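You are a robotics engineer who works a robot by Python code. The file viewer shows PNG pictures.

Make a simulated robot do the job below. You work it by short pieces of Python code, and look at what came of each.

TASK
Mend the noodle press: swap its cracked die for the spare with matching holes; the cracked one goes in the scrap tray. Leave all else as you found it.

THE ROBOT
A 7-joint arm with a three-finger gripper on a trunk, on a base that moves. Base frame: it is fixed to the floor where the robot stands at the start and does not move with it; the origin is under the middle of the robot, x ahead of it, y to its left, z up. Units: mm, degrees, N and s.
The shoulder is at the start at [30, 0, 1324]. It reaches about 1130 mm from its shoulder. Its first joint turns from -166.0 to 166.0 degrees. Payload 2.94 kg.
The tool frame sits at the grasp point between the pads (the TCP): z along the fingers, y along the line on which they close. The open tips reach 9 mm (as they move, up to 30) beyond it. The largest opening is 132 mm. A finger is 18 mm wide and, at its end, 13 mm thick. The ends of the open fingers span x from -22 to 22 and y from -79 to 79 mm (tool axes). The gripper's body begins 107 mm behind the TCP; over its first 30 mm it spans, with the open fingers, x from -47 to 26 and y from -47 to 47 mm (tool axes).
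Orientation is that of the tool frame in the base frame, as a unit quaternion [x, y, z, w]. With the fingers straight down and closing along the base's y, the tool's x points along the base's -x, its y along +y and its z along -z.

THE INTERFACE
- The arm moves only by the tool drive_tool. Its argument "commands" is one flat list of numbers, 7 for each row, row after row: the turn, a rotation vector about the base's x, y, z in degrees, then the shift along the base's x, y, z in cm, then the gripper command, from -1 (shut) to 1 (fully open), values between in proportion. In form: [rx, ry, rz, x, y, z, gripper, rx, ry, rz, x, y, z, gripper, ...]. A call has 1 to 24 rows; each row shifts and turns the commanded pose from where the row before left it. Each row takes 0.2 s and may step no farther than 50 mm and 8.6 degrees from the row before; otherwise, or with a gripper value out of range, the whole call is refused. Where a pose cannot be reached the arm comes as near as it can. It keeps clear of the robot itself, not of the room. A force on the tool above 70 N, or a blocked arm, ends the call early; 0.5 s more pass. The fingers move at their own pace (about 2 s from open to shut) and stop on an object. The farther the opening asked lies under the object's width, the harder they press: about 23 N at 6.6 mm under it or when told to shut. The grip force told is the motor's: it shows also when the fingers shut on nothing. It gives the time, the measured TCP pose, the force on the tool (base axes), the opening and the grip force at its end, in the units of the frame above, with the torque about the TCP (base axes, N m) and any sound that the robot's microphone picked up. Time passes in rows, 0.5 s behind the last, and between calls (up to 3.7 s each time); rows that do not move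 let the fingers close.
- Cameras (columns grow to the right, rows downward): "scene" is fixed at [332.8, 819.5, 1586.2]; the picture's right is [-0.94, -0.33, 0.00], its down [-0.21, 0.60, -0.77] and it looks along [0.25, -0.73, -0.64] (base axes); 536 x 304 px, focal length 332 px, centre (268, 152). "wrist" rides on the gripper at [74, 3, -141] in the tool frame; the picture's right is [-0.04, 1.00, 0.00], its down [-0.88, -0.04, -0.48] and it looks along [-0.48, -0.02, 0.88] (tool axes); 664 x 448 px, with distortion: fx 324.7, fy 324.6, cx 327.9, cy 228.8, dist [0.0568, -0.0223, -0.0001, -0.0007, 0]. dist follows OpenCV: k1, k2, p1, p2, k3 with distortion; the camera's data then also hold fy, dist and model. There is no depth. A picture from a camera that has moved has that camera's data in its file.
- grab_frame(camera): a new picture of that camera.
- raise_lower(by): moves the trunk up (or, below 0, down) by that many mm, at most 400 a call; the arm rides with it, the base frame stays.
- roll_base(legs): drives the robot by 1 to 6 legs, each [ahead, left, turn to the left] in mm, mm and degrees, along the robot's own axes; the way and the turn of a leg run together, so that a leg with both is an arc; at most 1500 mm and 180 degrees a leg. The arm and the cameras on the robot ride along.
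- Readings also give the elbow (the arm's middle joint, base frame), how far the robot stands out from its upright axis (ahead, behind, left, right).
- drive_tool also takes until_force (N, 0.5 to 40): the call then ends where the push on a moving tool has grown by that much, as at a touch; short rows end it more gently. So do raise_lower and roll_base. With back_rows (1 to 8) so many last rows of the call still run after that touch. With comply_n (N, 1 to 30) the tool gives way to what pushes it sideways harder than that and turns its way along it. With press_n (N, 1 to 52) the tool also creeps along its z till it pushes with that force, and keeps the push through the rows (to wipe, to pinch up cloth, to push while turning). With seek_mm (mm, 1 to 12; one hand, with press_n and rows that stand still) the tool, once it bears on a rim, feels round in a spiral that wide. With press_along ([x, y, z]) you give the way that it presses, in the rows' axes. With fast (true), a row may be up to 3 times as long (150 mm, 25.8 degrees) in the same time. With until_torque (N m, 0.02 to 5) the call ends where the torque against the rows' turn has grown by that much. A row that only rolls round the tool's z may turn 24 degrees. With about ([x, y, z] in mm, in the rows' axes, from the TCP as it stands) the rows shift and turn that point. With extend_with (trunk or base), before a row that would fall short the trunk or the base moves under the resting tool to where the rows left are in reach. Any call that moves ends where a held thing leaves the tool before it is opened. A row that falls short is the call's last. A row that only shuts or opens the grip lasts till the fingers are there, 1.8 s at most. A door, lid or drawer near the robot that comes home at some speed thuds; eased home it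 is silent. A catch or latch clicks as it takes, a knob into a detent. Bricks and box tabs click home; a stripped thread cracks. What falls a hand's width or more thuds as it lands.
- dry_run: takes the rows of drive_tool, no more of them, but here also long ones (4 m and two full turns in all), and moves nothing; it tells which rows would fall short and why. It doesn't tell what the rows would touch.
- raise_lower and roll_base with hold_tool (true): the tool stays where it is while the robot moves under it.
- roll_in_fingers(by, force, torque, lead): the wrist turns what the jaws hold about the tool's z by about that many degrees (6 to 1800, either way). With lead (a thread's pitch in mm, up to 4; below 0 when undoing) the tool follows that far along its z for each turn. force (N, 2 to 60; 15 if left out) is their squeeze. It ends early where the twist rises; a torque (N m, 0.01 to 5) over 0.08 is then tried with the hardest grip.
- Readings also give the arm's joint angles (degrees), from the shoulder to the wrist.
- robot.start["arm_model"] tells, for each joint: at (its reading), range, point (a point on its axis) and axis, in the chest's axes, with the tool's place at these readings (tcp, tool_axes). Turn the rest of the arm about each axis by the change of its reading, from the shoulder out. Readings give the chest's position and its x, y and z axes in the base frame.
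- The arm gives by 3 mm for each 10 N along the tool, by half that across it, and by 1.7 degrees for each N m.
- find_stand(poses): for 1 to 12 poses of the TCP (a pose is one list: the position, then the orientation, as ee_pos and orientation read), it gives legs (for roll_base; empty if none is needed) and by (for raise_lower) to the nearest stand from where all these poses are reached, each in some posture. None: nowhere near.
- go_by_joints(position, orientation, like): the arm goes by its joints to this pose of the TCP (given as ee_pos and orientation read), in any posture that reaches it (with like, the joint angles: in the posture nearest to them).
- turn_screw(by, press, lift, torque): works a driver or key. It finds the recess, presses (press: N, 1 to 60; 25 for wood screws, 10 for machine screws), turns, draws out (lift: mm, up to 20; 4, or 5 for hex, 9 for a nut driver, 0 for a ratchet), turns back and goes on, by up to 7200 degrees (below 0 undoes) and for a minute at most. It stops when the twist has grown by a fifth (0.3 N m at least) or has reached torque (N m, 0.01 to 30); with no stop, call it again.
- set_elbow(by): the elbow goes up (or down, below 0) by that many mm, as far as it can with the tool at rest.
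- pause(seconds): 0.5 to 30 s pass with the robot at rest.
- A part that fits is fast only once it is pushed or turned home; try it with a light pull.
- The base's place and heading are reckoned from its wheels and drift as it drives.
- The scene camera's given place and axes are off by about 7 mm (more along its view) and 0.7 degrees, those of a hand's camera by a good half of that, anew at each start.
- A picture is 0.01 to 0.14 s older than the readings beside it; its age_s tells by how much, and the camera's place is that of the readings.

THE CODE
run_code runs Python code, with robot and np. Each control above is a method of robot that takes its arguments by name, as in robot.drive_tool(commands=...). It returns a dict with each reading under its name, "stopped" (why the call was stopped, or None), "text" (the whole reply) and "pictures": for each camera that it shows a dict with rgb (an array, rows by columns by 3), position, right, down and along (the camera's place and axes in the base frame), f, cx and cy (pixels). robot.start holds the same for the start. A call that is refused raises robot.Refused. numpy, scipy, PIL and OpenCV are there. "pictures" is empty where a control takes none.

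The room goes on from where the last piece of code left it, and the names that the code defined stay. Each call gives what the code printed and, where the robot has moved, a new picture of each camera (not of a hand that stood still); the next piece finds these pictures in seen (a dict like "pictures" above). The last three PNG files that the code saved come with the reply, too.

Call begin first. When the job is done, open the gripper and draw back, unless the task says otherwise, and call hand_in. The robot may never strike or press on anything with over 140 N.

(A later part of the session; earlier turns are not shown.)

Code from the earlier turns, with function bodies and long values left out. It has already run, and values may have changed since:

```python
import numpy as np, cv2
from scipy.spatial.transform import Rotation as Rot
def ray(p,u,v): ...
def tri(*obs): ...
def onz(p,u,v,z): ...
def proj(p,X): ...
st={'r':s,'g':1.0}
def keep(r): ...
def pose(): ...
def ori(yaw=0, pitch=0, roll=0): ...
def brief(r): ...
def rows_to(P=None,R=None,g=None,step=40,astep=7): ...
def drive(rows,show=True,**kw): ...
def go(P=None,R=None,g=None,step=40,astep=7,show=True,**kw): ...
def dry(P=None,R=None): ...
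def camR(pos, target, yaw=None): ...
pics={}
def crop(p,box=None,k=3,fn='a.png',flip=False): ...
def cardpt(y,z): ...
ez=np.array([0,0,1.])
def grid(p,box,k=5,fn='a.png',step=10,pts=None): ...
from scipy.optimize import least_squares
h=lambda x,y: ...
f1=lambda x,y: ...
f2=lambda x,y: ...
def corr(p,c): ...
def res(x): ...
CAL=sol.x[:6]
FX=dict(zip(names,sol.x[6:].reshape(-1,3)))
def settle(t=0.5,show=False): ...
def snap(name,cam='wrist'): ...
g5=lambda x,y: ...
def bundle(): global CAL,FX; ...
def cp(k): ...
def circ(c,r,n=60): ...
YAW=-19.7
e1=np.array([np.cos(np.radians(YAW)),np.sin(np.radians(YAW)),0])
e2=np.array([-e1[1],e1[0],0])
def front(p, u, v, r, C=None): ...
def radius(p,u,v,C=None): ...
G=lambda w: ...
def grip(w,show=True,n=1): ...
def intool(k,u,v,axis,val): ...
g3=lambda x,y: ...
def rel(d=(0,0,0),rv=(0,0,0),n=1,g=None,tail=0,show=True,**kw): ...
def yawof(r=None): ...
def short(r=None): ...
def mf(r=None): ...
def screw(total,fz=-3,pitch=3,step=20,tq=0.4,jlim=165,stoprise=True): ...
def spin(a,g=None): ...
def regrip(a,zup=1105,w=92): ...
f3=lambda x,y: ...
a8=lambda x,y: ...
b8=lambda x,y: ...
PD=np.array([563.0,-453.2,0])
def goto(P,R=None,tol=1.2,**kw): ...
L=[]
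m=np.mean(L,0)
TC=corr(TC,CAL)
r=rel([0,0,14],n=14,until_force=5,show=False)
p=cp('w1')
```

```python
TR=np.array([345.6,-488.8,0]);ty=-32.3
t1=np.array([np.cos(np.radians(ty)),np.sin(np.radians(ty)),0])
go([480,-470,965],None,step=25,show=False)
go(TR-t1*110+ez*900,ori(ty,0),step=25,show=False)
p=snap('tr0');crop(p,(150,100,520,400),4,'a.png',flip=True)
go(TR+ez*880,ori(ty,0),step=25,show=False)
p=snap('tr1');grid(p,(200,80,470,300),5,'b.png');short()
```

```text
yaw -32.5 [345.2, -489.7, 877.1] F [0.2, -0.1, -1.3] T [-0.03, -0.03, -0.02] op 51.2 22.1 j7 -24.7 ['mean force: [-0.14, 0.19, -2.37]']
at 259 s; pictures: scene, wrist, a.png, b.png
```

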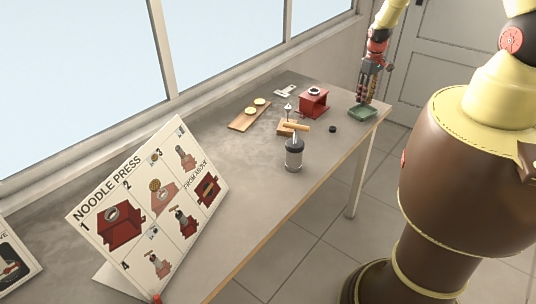

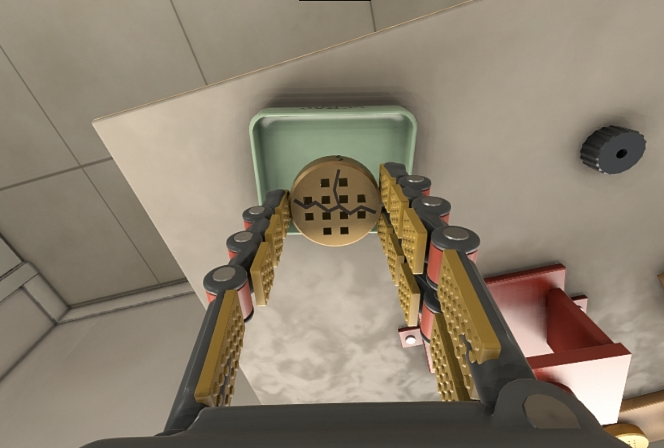

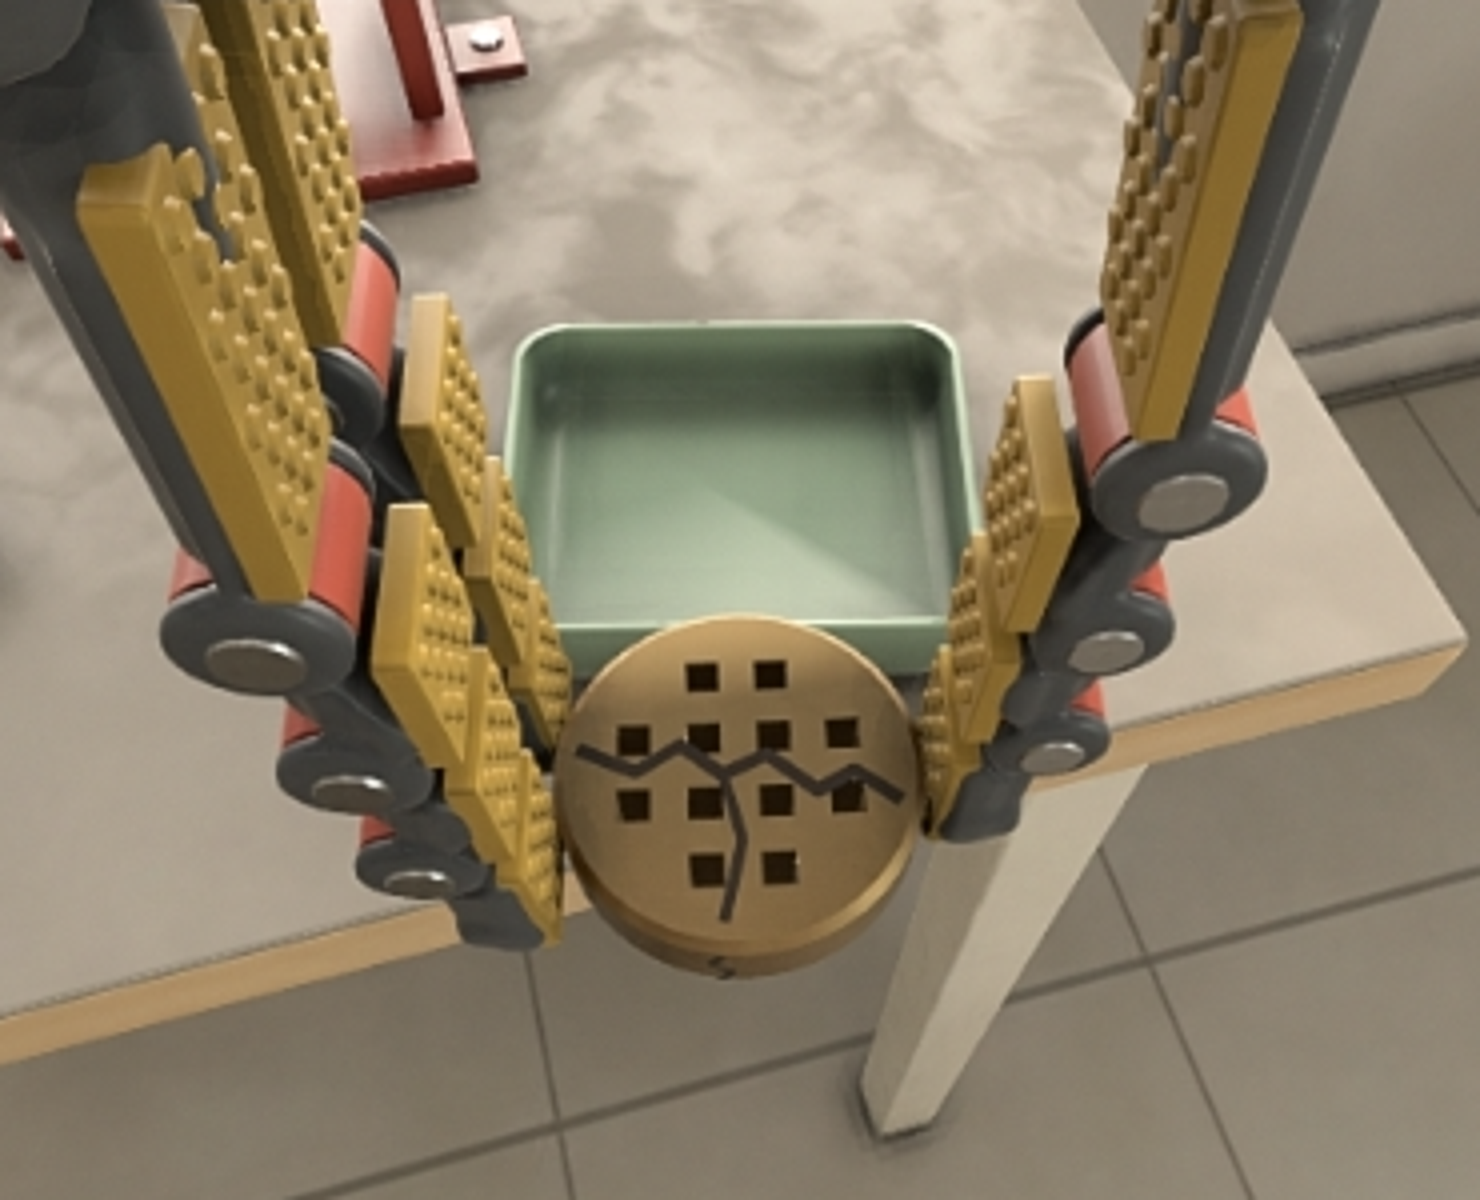

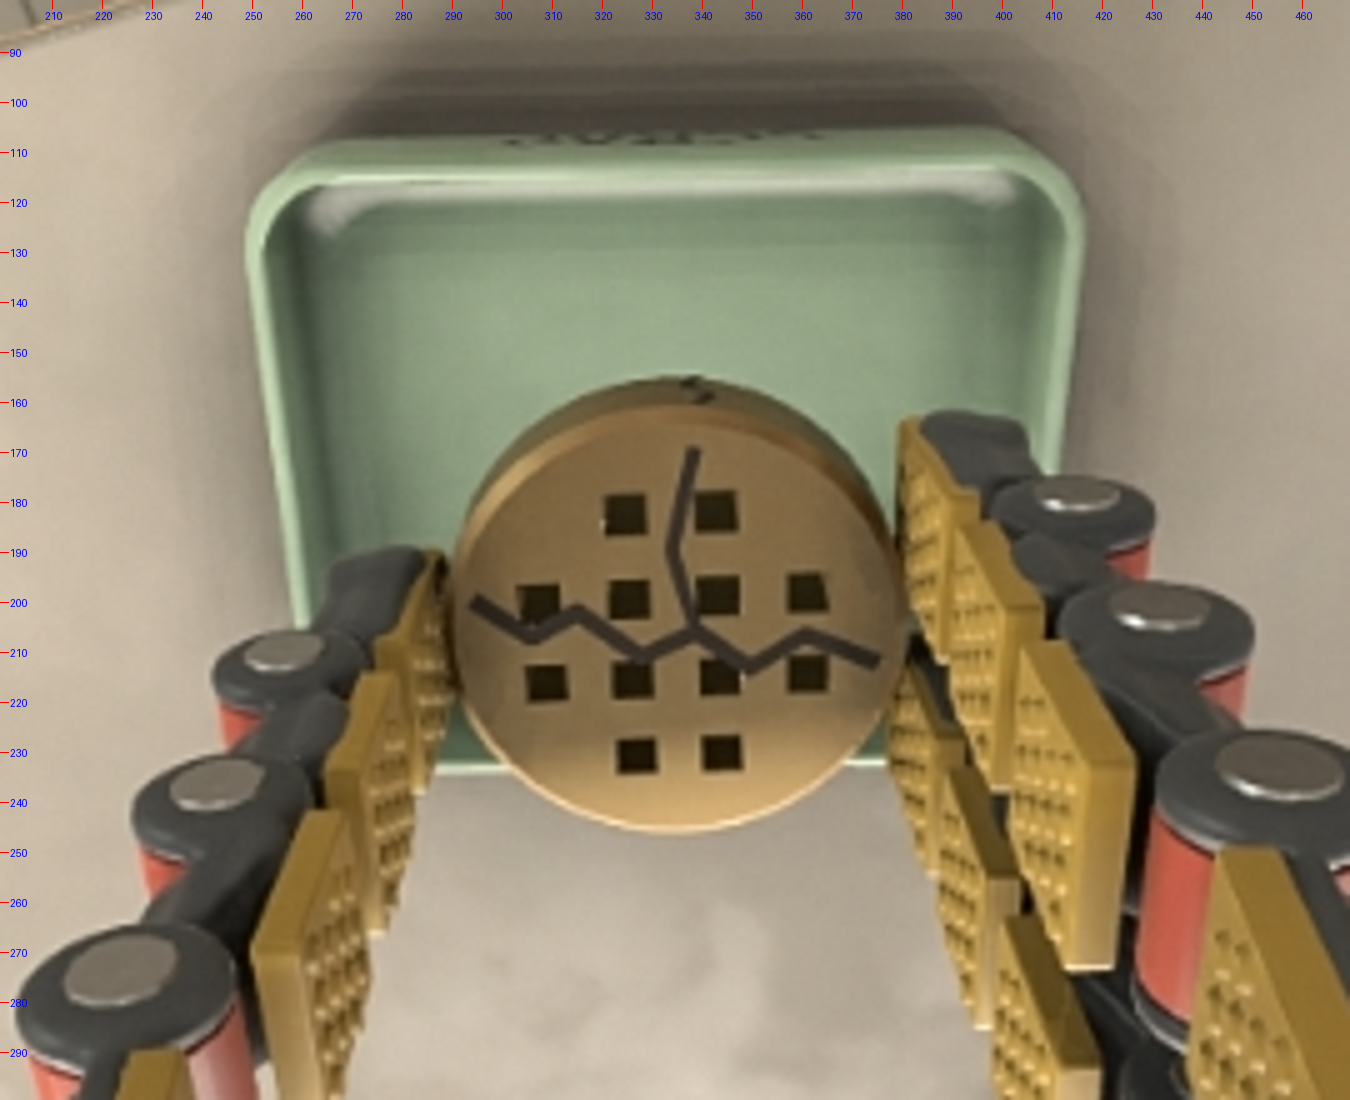

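```python
go(TR+ez*835,ori(ty,0),step=10,show=False,until_force=3);short()
r=rel([0,0,-22],n=20,until_force=3,show=False);short();settle();short()
```

```text
yaw -32.2 [345.3, -487.5, 835.3] F [0.3, -0.3, -2.0] T [-0.01, 0.0, 0.03] op 51.2 22.0 j7 -25.0 []
yaw -31.9 [344.7, -487.1, 818.5] F [-1.7, -0.3, -1.2] T [-0.03, -0.01, 0.01] op 51.2 21.8 j7 -25.0 ["stopped in row 17: the force on the tool changed by as much as was asked; the commanded pose now lies on the row's line, as far along as the tool got"]
yaw -31.9 [344.7, -487.1, 818.5] F [0.3, 0.0, -1.4] T [0.0, -0.01, 0.03] op 51.2 22.4 j7 -25.0 ['mean force: [-0.16, -0.05, -1.12]']
at 266 s; pictures: scene, wrist
```

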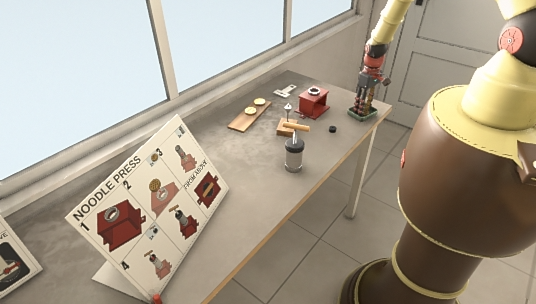

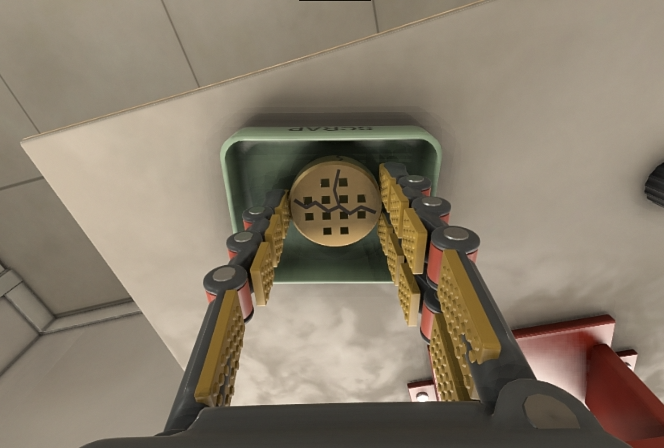

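```python
grip(61,show=False);short()
rel([0,0,50],n=5,until_force=3,show=False);short()
go(TR+ez*975,None,show=False);p=snap('tr2');crop(p,(200,30,470,250),4,'a.png')
grip(68,show=False)
go(PD+ez*975,ori(YAW),show=False);goto(PD+ez*935,ori(YAW),step=15)
p=snap('ring');grid(p,(250,110,410,250),7,'b.png')
DL=FX['dieL']*[1,1,0];dy=-7.8
go(PD+ez*1020,None,show=False)
goto(DL+ez*1000,ori(dy))
dry(DL+ez*823,ori(dy))
print(st['r']['text'])
```

```text
yaw -31.9 [344.3, -487.5, 818.7] F [-0.3, 0.8, -0.6] T [-0.03, 0.0, 0.01] op 60.3 0.2 j7 -25.0 ['mean force: [-0.09, 0.28, -0.61]']
yaw -31.9 [346.9, -487.9, 870.0] F [0.7, -0.4, 0.4] T [0.03, -0.01, 0.0] op 60.3 0.1 j7 -24.9 []
yaw -19.8 [562.5, -452.5, 935.3] F [-0.1, -0.1, -0.2] T [0.0, 0.03, 0.0] op 67.5 0.1 j7 -20.7 ['mean force: [-0.06, 0.07, -0.35]']
yaw -7.7 [806.5, -317.7, 1000.3] F [0.2, -0.5, 0.0] T [-0.02, 0.01, -0.01] op 67.5 0.2 j7 -14.8 ['mean force: [0.36, 0.16, 0.51]']
would fall short: row 3 (row 3: the arm is stretched; short by 10.0 mm and 0.0 degrees; the last pose is in reach with the trunk moved by -50.0 mm; with extend_with the robot looks for a place from which the rows are in reach)
clock: 280.7
ee_pos: [806.5, -317.7, 1000.3]
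orientation: [0.067, 0.998, 0.001, 0.001]
contact_force: [0.2, -0.5, 0.0]
mean force: [0.36, 0.16, 0.51]
ft_torque: [-0.02, 0.01, -0.01]
opening: 67.5
grasp_force: 0.2
joint angles: [22.4, 68.1, 13.8, 31.4, 0.3, 66.1, -14.8]
elbow: [431.9, -162.5, 1398.8]
trunk travel left (down, up): [-388.0, 152.0]
robot x, y, heading: [4.0, 0.4, 0.2]
stands out: [865.0, 270.0, 270.0, 374.0]
chest position: [9.1, -2.4, 1325.3]
chest axes: [[1.0, 0.0, -0.0071], [0.0, 1.0, 0.0017], [0.0071, -0.0017, 1.0]]
at 281 s; pictures: scene, wrist, a.png, b.png
```

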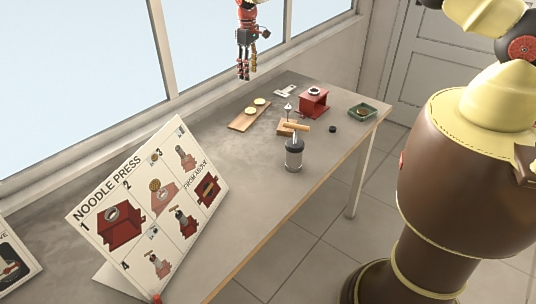

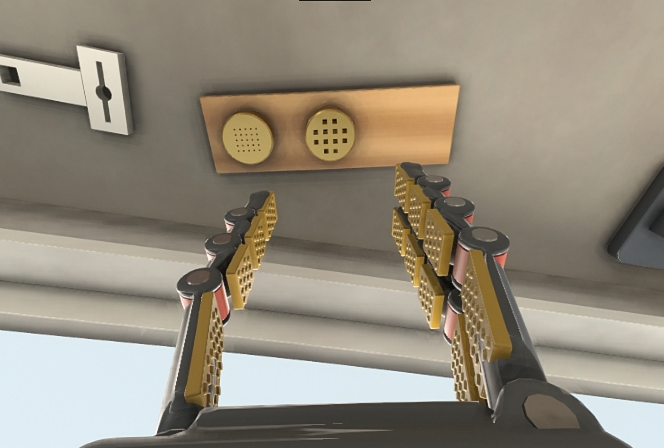

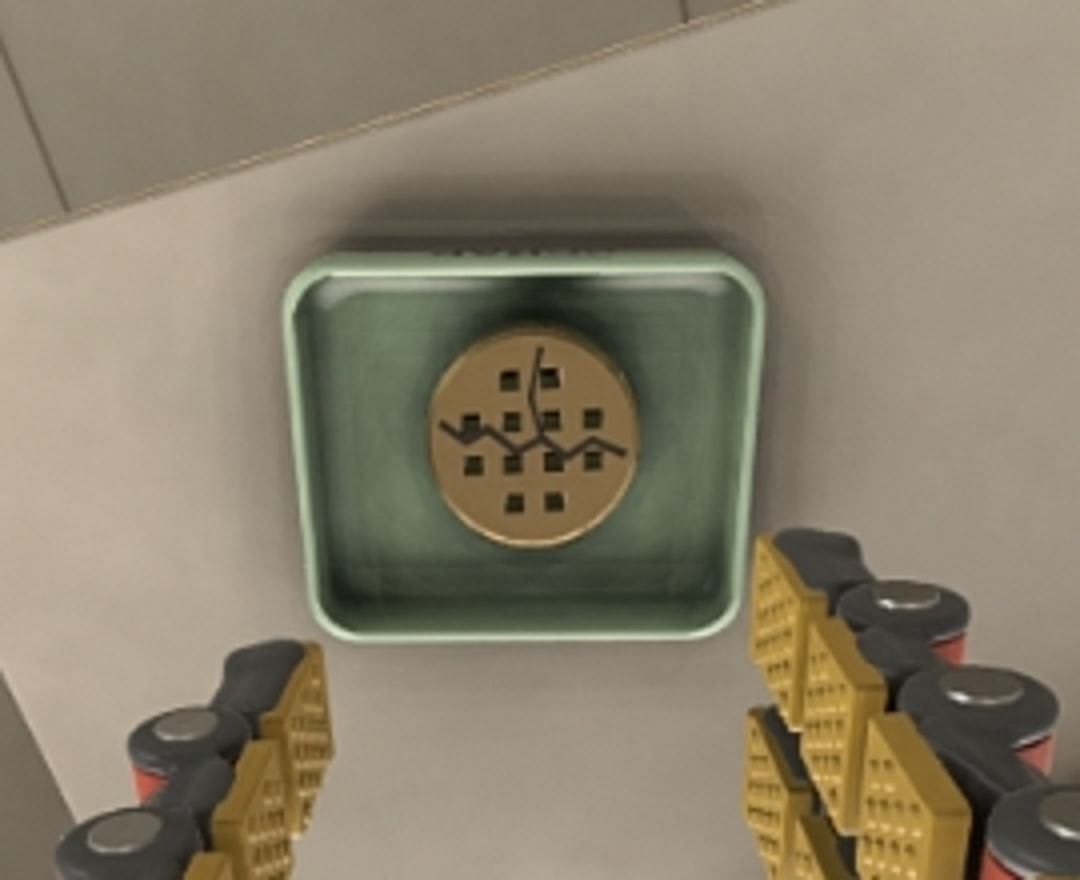

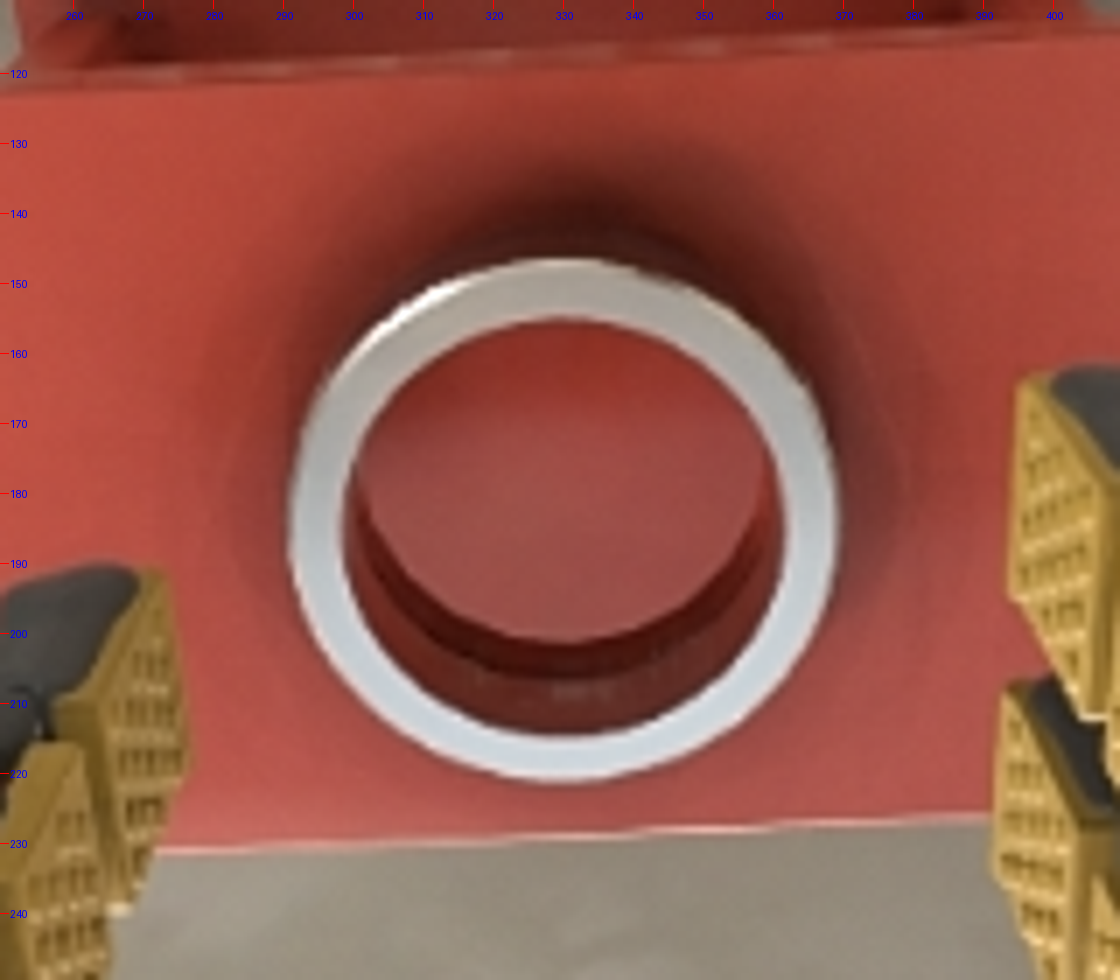

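```python
keep(robot.raise_lower(by=-120));short()
goto(DL+ez*850,ori(dy),step=10)
p=snap('n0');grid(p,(240,130,430,280),7,'a.png')
```

```text
yaw -7.7 [807.8, -318.2, 881.8] F [0.2, -0.2, 1.0] T [-0.02, 0.03, 0.0] op 67.5 0.1 j7 -14.8 []
yaw -7.7 [809.1, -317.2, 849.0] F [0.7, -0.3, -0.2] T [-0.01, 0.0, -0.01] op 67.5 0.1 j7 -14.7 ['mean force: [0.29, 0.35, 0.04]']
at 285 s; pictures: scene, wrist, a.png
```

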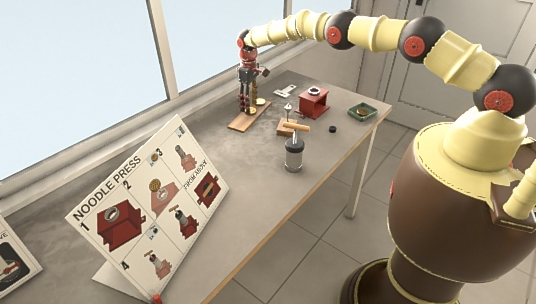

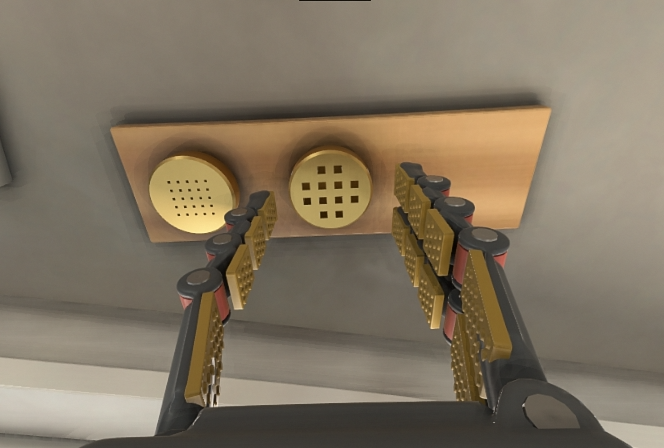

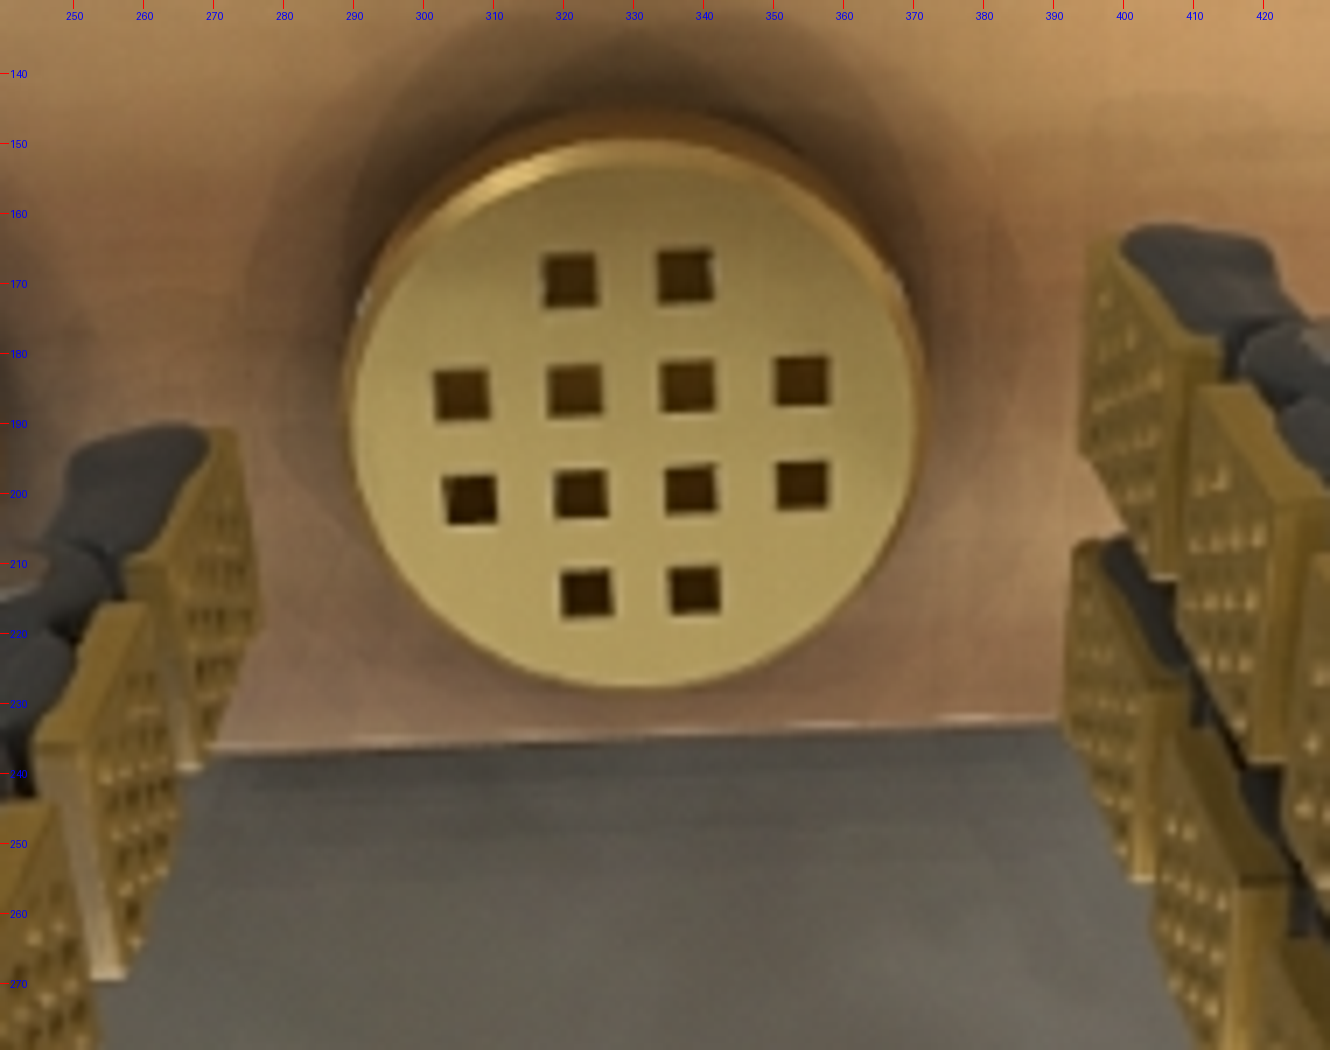

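```python
from scipy import ndimage as ndi
HG=np.array([(i,j) for i in(-1.5,-.5,.5,1.5) for j in(-1.5,-.5,.5,1.5) if abs(i)+abs(j)<2.9])*9.8
def diefit(p,x0,thr=None):
    im=p['rgb'].astype(float).sum(2)
    def pts(x):
        c,s_=np.cos(np.radians(x[3])),np.sin(np.radians(x[3]))
        return proj(TC,np.c_[x[0]+c*HG[:,0]-s_*HG[:,1],x[1]+s_*HG[:,0]+c*HG[:,1],np.full(12,x[2])])
    x=np.array(x0,float)
    for it in range(4):
        obs=[]
        for u,v in pts(x):
            u0,v0=int(round(u)),int(round(v));w=im[v0-7:v0+8,u0-7:u0+8]
            lo,hi=np.percentile(w,8),np.percentile(w,80)
            m=np.clip((lo+(hi-lo)*(thr or .5)-w)/((hi-lo)*.3),0,1)
            cy,cx=ndi.center_of_mass(m);obs.append((u0-7+cx,v0-7+cy))
        so=least_squares(lambda x:(pts(x)-obs).ravel(),x,loss='soft_l1',f_scale=.3);x=so.x
    print('die in tool',x.round(2),'rms',so.fun.std().round(2));return x
xo=diefit(pics['o4'],[1.5,2.3,19,0],.2);xo3=diefit(pics['o3'],[.6,.6,19,0],.2)
xn=diefit(pics['n0'],[0,0,43,0])
d=pose()[1].apply(xn[:3]-xo[:3]);print(d)
r=rel([d[0],d[1],0],show=False)
r=rel([0,0,d[2]],n=8,until_force=3,show=False);settle();short()
p=snap('n1');xn=diefit(p,xo);grid(p,(240,140,430,290),7,'a.png')
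```

```text
die in tool [ 1.11  2.38 20.93  0.12] rms 0.17
die in tool [ 0.53  0.6  19.6  -0.34] rms 0.16
die in tool [ 1.620e+00 -7.000e-02  4.139e+01 -4.000e-02] rms 0.11
[ -0.82466189  -2.23568447 -20.47411845]
yaw -7.7 [808.4, -318.4, 827.5] F [0.4, 0.3, 0.2] T [0.0, -0.02, -0.02] op 67.5 0.0 j7 -14.9 ['mean force: [0.16, 0.19, -0.11]']
die in tool [ 0.28  1.72 20.48 -0.03] rms 0.16
at 289 s; pictures: scene, wrist, a.png
```

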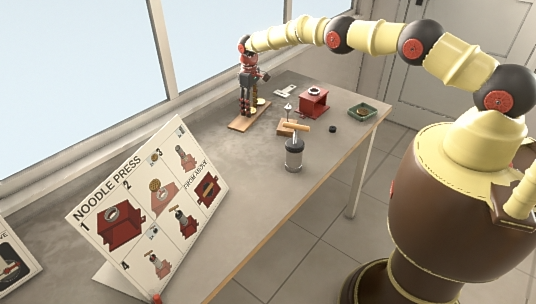

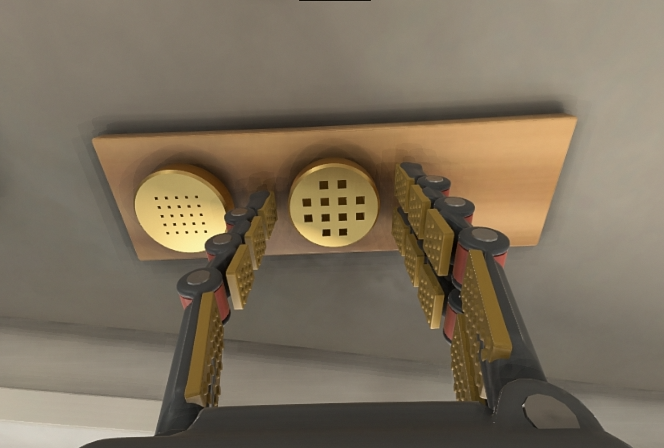

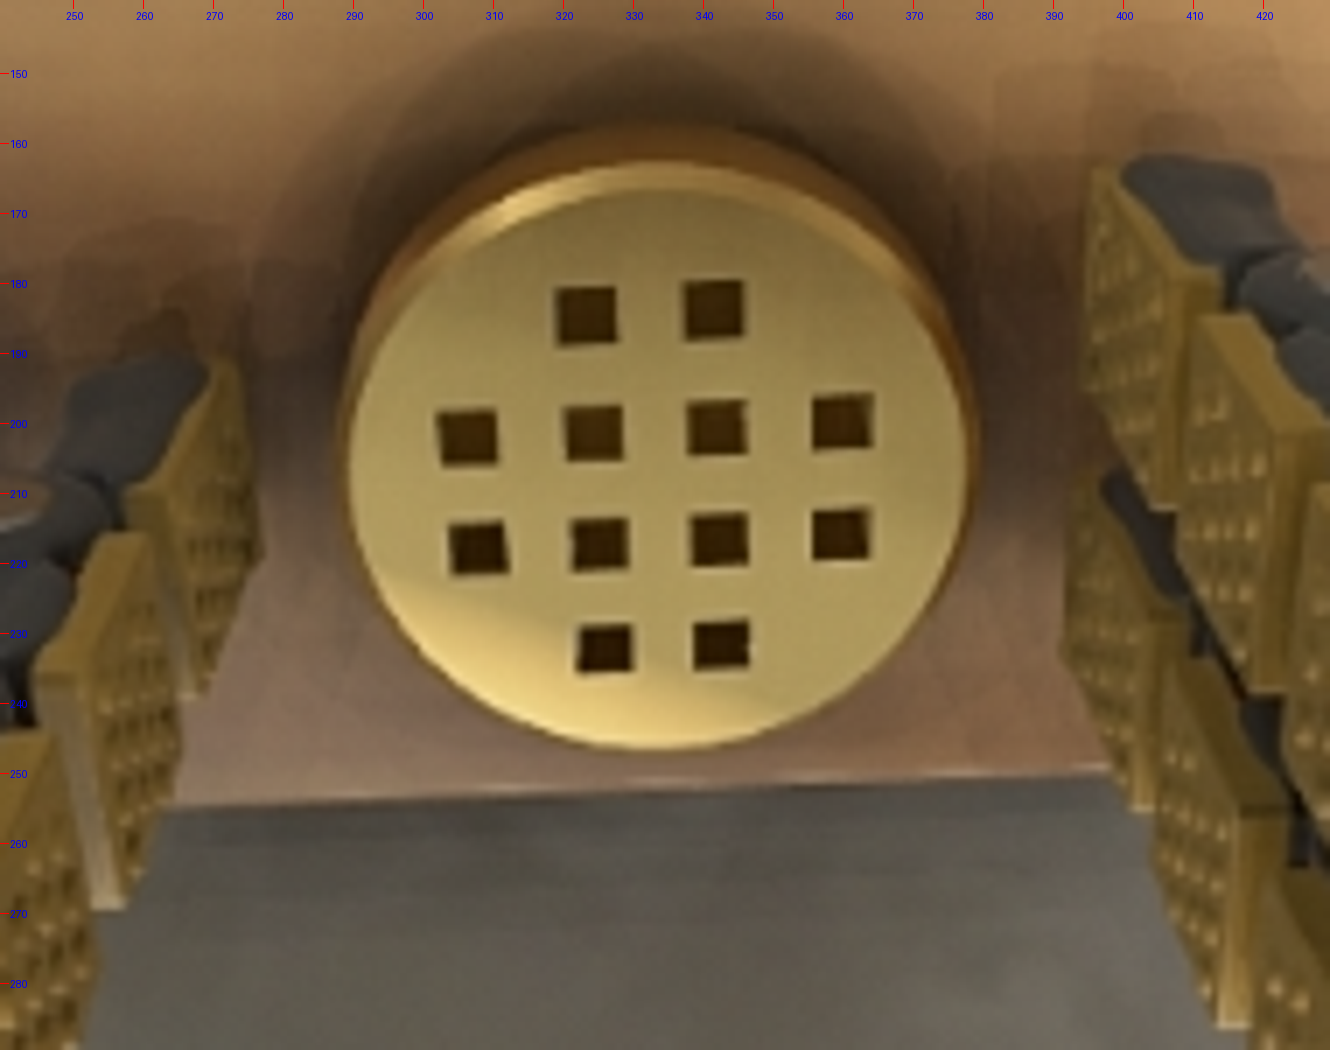

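```python
rel([0.3,-.5,-.8],show=False)
grip(57,show=False);grip(48,n=3,show=False);short();grip(-1,n=4,show=False);short()
r=rel([0,0,15],n=6,until_force=6,show=False);settle();short()
p=snap('n2');xn=diefit(p,xo)
if not r['stopped'] and st['r']['opening']>48:
    rel([0,0,40],n=3,show=False)
    keep(robot.raise_lower(by=120));short()
    go(PD+ez*1000,ori(-19.5),step=25,show=False)
    goto(np.array([563.8,-454.8,935]),ori(-19.5),step=15)
    p=snap('n3');xn=diefit(p,xn);grid(p,(240,110,430,290),6,'a.png')
```

```text
yaw -7.7 [809.2, -321.5, 826.1] F [-1.4, 0.4, -0.1] T [0.09, 0.0, 0.05] op 51.0 9.2 j7 -14.9 ['mean force: [-0.31, 0.01, 0.55]']
yaw -7.7 [809.2, -321.6, 826.1] F [0.8, 1.5, 1.2] T [-0.01, -0.06, 0.02] op 51.0 22.1 j7 -15.0 ['mean force: [0.15, 0.97, 0.85]']
yaw -7.7 [807.8, -318.1, 841.1] F [-0.5, 0.0, -2.4] T [0.0, 0.01, 0.03] op 51.0 21.7 j7 -14.9 ['mean force: [0.17, 0.18, -2.5]']
die in tool [ 0.41  2.53 18.84 -0.14] rms 0.13
yaw -7.7 [807.7, -317.9, 999.7] F [-0.9, -0.1, -2.1] T [0.0, -0.02, 0.03] op 51.0 22.3 j7 -14.9 []
yaw -19.3 [563.9, -453.4, 936.2] F [0.1, 0.6, -1.1] T [0.02, 0.01, 0.04] op 51.0 21.9 j7 -21.0 ['mean force: [0.17, 0.35, -2.5]']
die in tool [ 0.28  2.52 19.1  -0.09] rms 0.14
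at 305 s; pictures: scene, wrist, a.png
```

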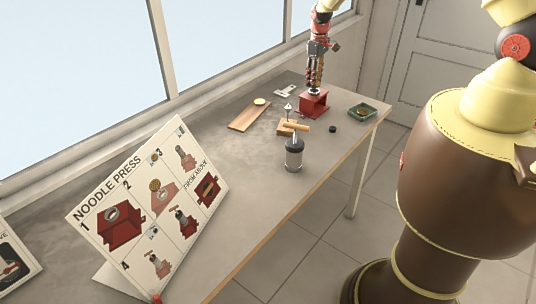

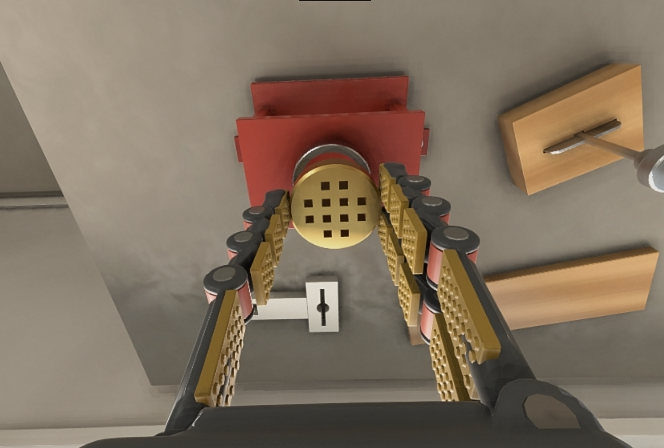

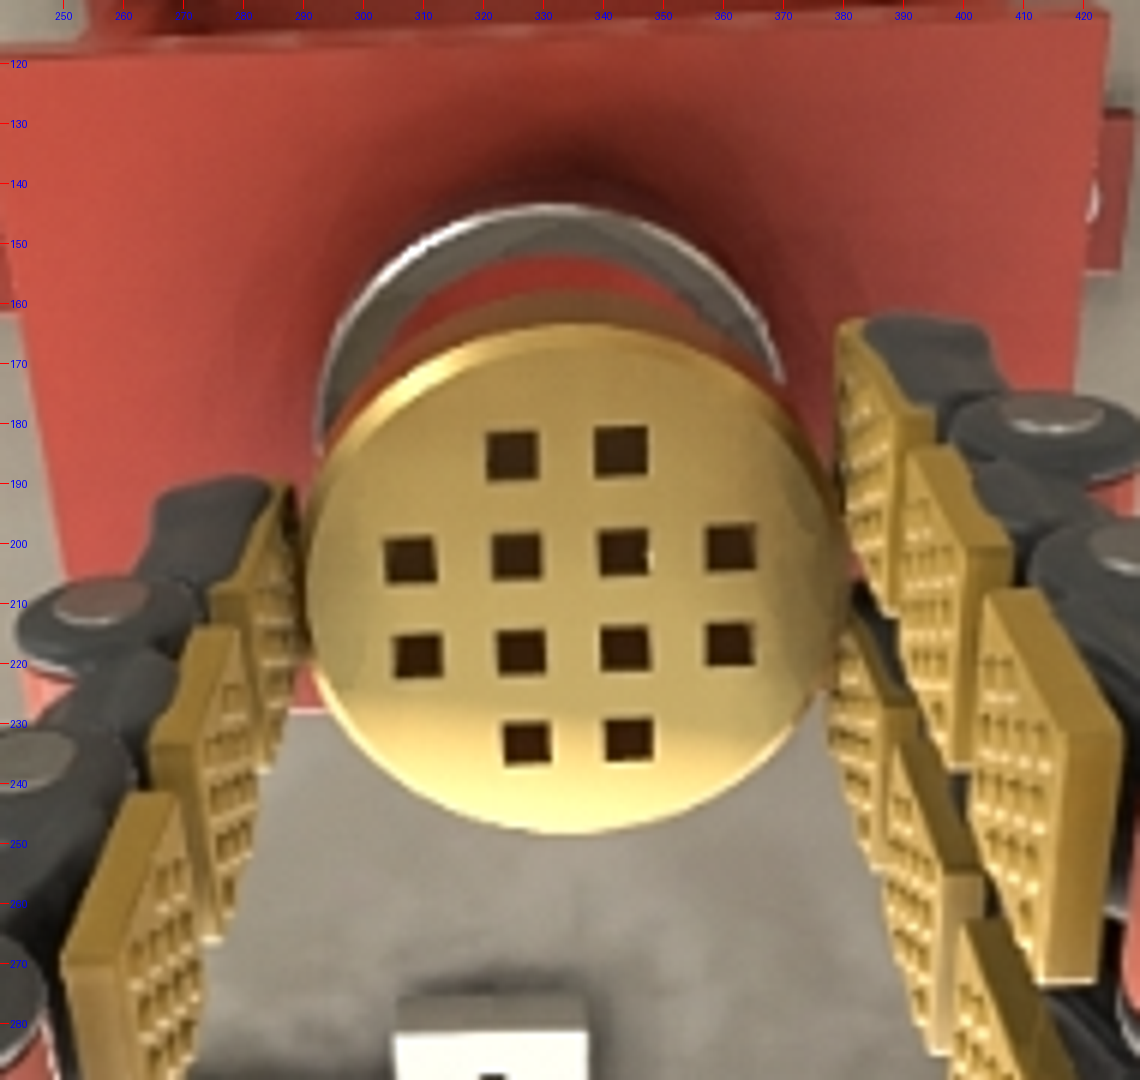

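```python
def fingermask(p):
    return None
def deckfit(p,x0=None,fn=None,search=(6,3,2),excl=None):
    # deck centre (top face) in the tool frame: x,y,z,angle
    Rq=Rot.from_quat(p['q']);up=Rq.inv().apply(ez);a1=Rq.inv().apply(e1);a2=Rq.inv().apply(e2)
    if x0 is None:x0=np.r_[Rq.inv().apply(np.array([563.4,-453,864.])-p['tcp']),0]
    x=np.array(x0,float)
    im=cv2.GaussianBlur(p['rgb'].astype(np.float32),(0,0),.7)
    A,B=39.7,59.3
    Ms=[];Ns=[]
    for t in np.linspace(-.95,.95,30):
        Ms+=[(A,B*t),(-A,B*t)];Ns+=[(1,0),(-1,0)]
    for t in np.linspace(-.95,.95,20):
        Ms+=[(A*t,B),(A*t,-B)];Ns+=[(0,1),(0,-1)]
    Ms=np.array(Ms);Ns=np.array(Ns,float)
    def pts(x,M):
        Rr=Rot.from_rotvec(up*x[3],degrees=True)
        return proj(TC,x[:3]+Rr.apply(M[:,:1]*a1+M[:,1:]*a2))
    samp=lambda q:np.stack([ndi.map_coordinates(im[...,c],[q[:,1],q[:,0]],order=1) for c in range(3)],1)
    for sr in search:
        uv=pts(x,Ms);tg=pts(x,Ms+Ns[:,::-1])-uv;nn=np.c_[tg[:,1],-tg[:,0]];nn/=np.linalg.norm(nn,axis=1)[:,None]
        nn*=np.sign(((pts(x,Ms+Ns)-uv)*nn).sum(1))[:,None]
        ok=[];ob=[]
        for i in range(len(uv)):
            ts=np.arange(-sr-1,sr+1.01,.25);c=samp(uv[i]+ts[:,None]*nn[i])
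            g=np.linalg.norm(c[8:]-c[:-8],axis=1);j=g.argmax();t=ts[j+4]
            cin=samp((uv[i]+(t-3.5)*nn[i])[None])[0]
            red=cin[0]>1.35*cin[1] and abs(cin[1]-cin[2])<.3*cin[1]
            cout=samp((uv[i]+(t+3)*nn[i])[None])[0]
            yel=cout[1]>1.3*cout[2] and cout[1]>.65*cout[0]
            if red and not yel and g[j]>18 and 0<j<len(g)-1 and not(excl and excl(uv[i])):ok.append(i);ob.append(uv[i]+t*nn[i])
        ob=np.array(ob)
        so=least_squares(lambda x:((pts(x,Ms[ok])-ob)*nn[ok]).sum(1),x,loss='cauchy',f_scale=.5);x=so.x
    print('deck in tool',x.round(2),len(ok),'med',np.median(abs(so.fun)).round(2))
    if fn:grid(p,(200,40,470,280),4.5,fn,pts=ob,step=20)
    return x
ko=deckfit(pics['o4'],fn='a.png');ko3=deckfit(pics['o3']);ko5=deckfit(pics['o5'])
print('old die - deck',(xo3-ko3).round(2),(xo-ko).round(2))
goto(np.array([563.5,-454.8,921]),ori(-19.5),step=5)
p=snap('n4');xn=diefit(p,xn);kn=deckfit(p,fn='b.png');print((xn-kn).round(2))
```

```text
deck in tool [ 4.02  1.84 43.85  0.27] 56 med 0.29
deck in tool [ 3.73  1.62 40.08  0.35] 57 med 0.27
deck in tool [ 3.29  2.33 57.97  0.33] 55 med 0.21
old die - deck [ -3.2   -1.02 -20.48  -0.69] [ -2.91   0.55 -22.93  -0.15]
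yaw -19.3 [564.0, -454.6, 921.7] F [-0.7, 0.4, -1.6] T [0.02, -0.02, 0.01] op 51.0 22.0 j7 -21.7 ['mean force: [0.2, -0.09, -1.58]']
die in tool [ 0.26  2.52 19.15 -0.09] rms 0.14
deck in tool [ 4.14  1.5  55.46  0.28] 52 med 0.27
[ -3.87   1.02 -36.31  -0.36]
at 309 s; pictures: scene, wrist, a.png, b.png
```

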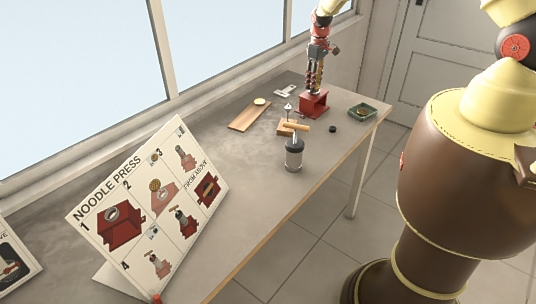

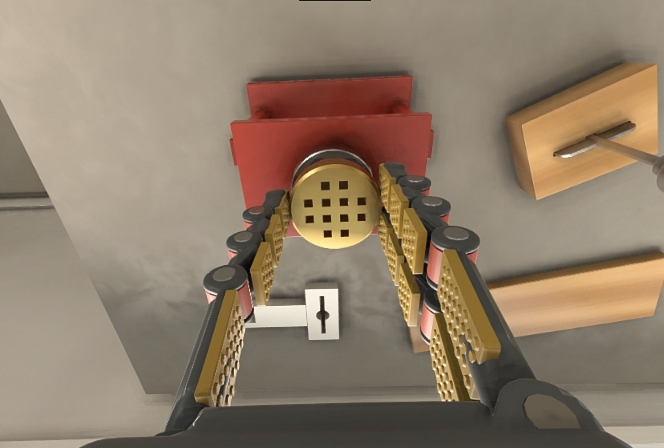

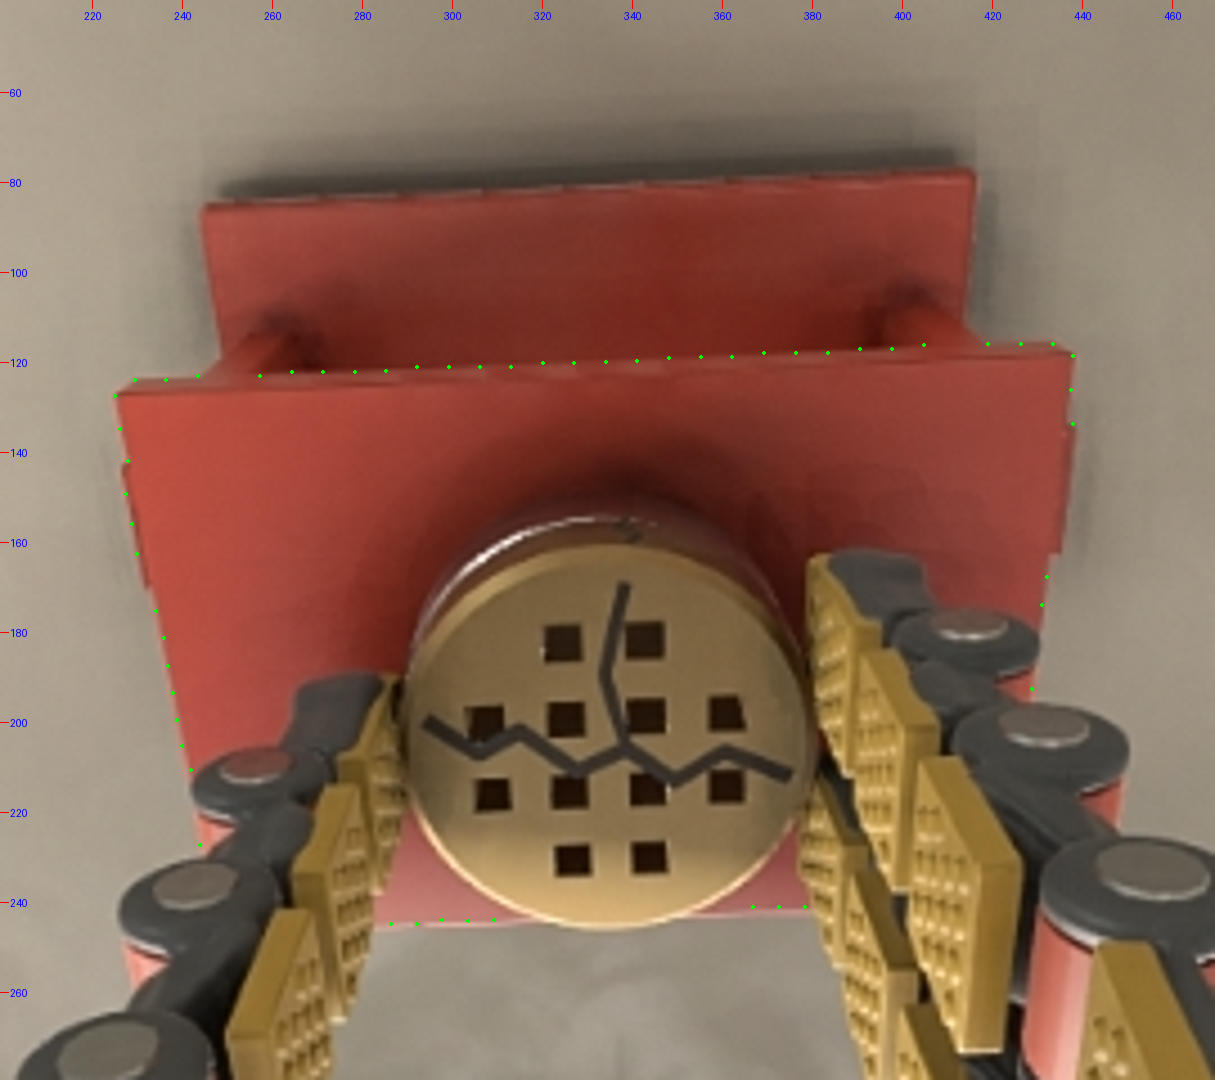

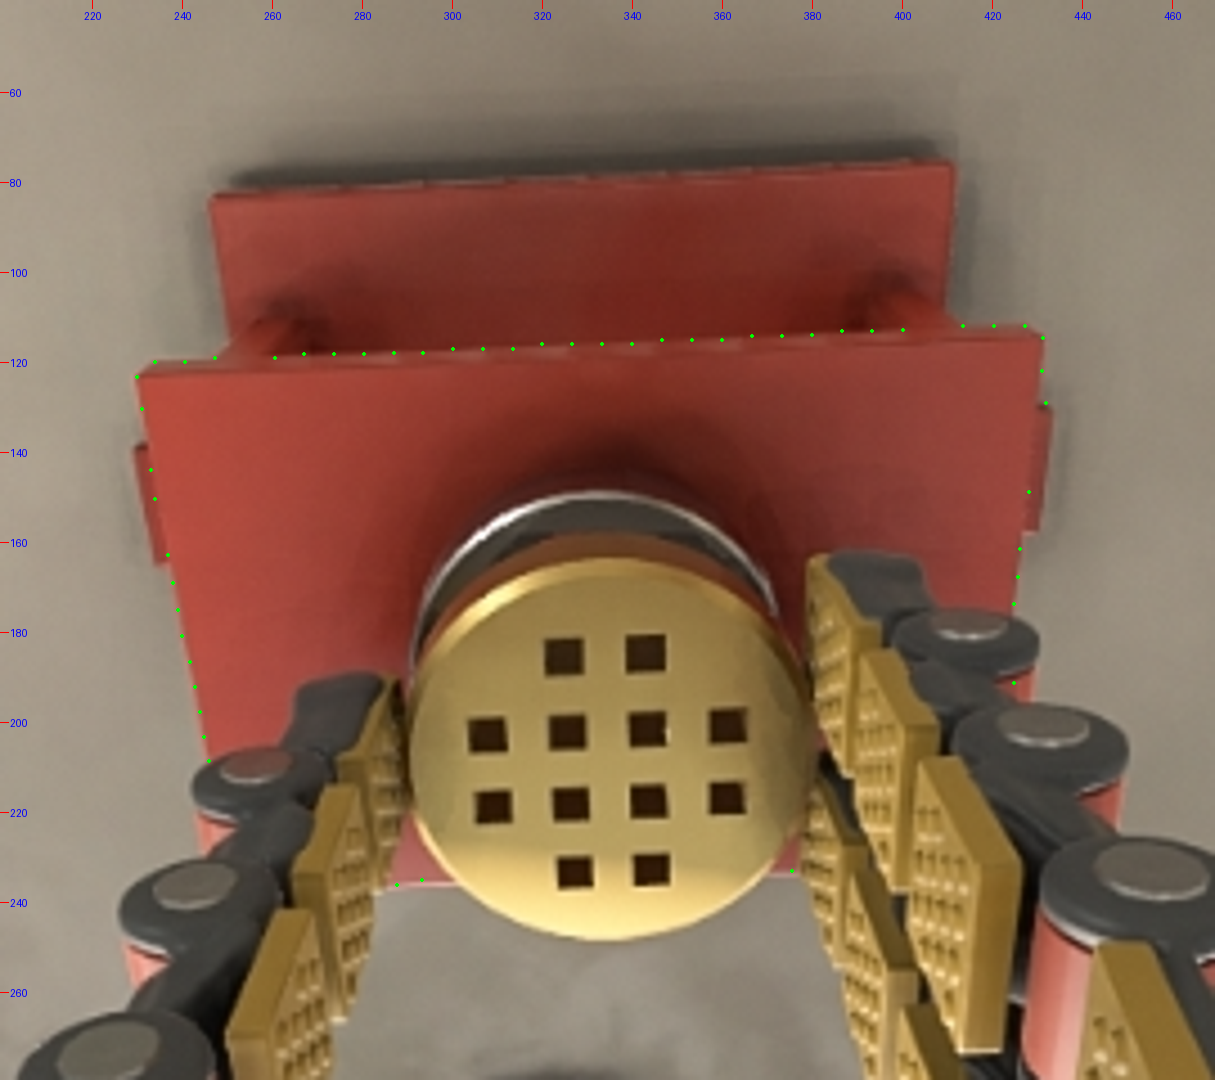

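```python
d=pose()[1].apply([.9,-.8,0]);rel([d[0],d[1],0],show=False)
r=rel([0,0,-16],n=20,until_force=3.5,show=False);short();settle();short()
p=snap('n5');xn=diefit(p,xn);kn=deckfit(p);print((xn-kn).round(2));grid(p,(240,140,430,290),7,'a.png')
```

```text
yaw -19.3 [562.5, -456.1, 909.7] F [0.6, -0.2, -1.8] T [0.01, -0.01, 0.01] op 51.0 22.7 j7 -21.9 ["stopped in row 18: the force on the tool changed by as much as was asked; the commanded pose now lies on the row's line, as far along as the tool got"]
yaw -19.3 [562.7, -456.1, 909.9] F [0.0, -0.1, -1.7] T [0.05, -0.03, -0.01] op 51.0 21.7 j7 -21.9 ['mean force: [-0.01, -0.34, -2.07]']
die in tool [ 0.22  2.51 19.22 -0.09] rms 0.14
deck in tool [ 3.08  3.29 43.68  0.17] 50 med 0.26
[ -2.86  -0.78 -24.46  -0.26]
at 314 s; pictures: scene, wrist, a.png
```

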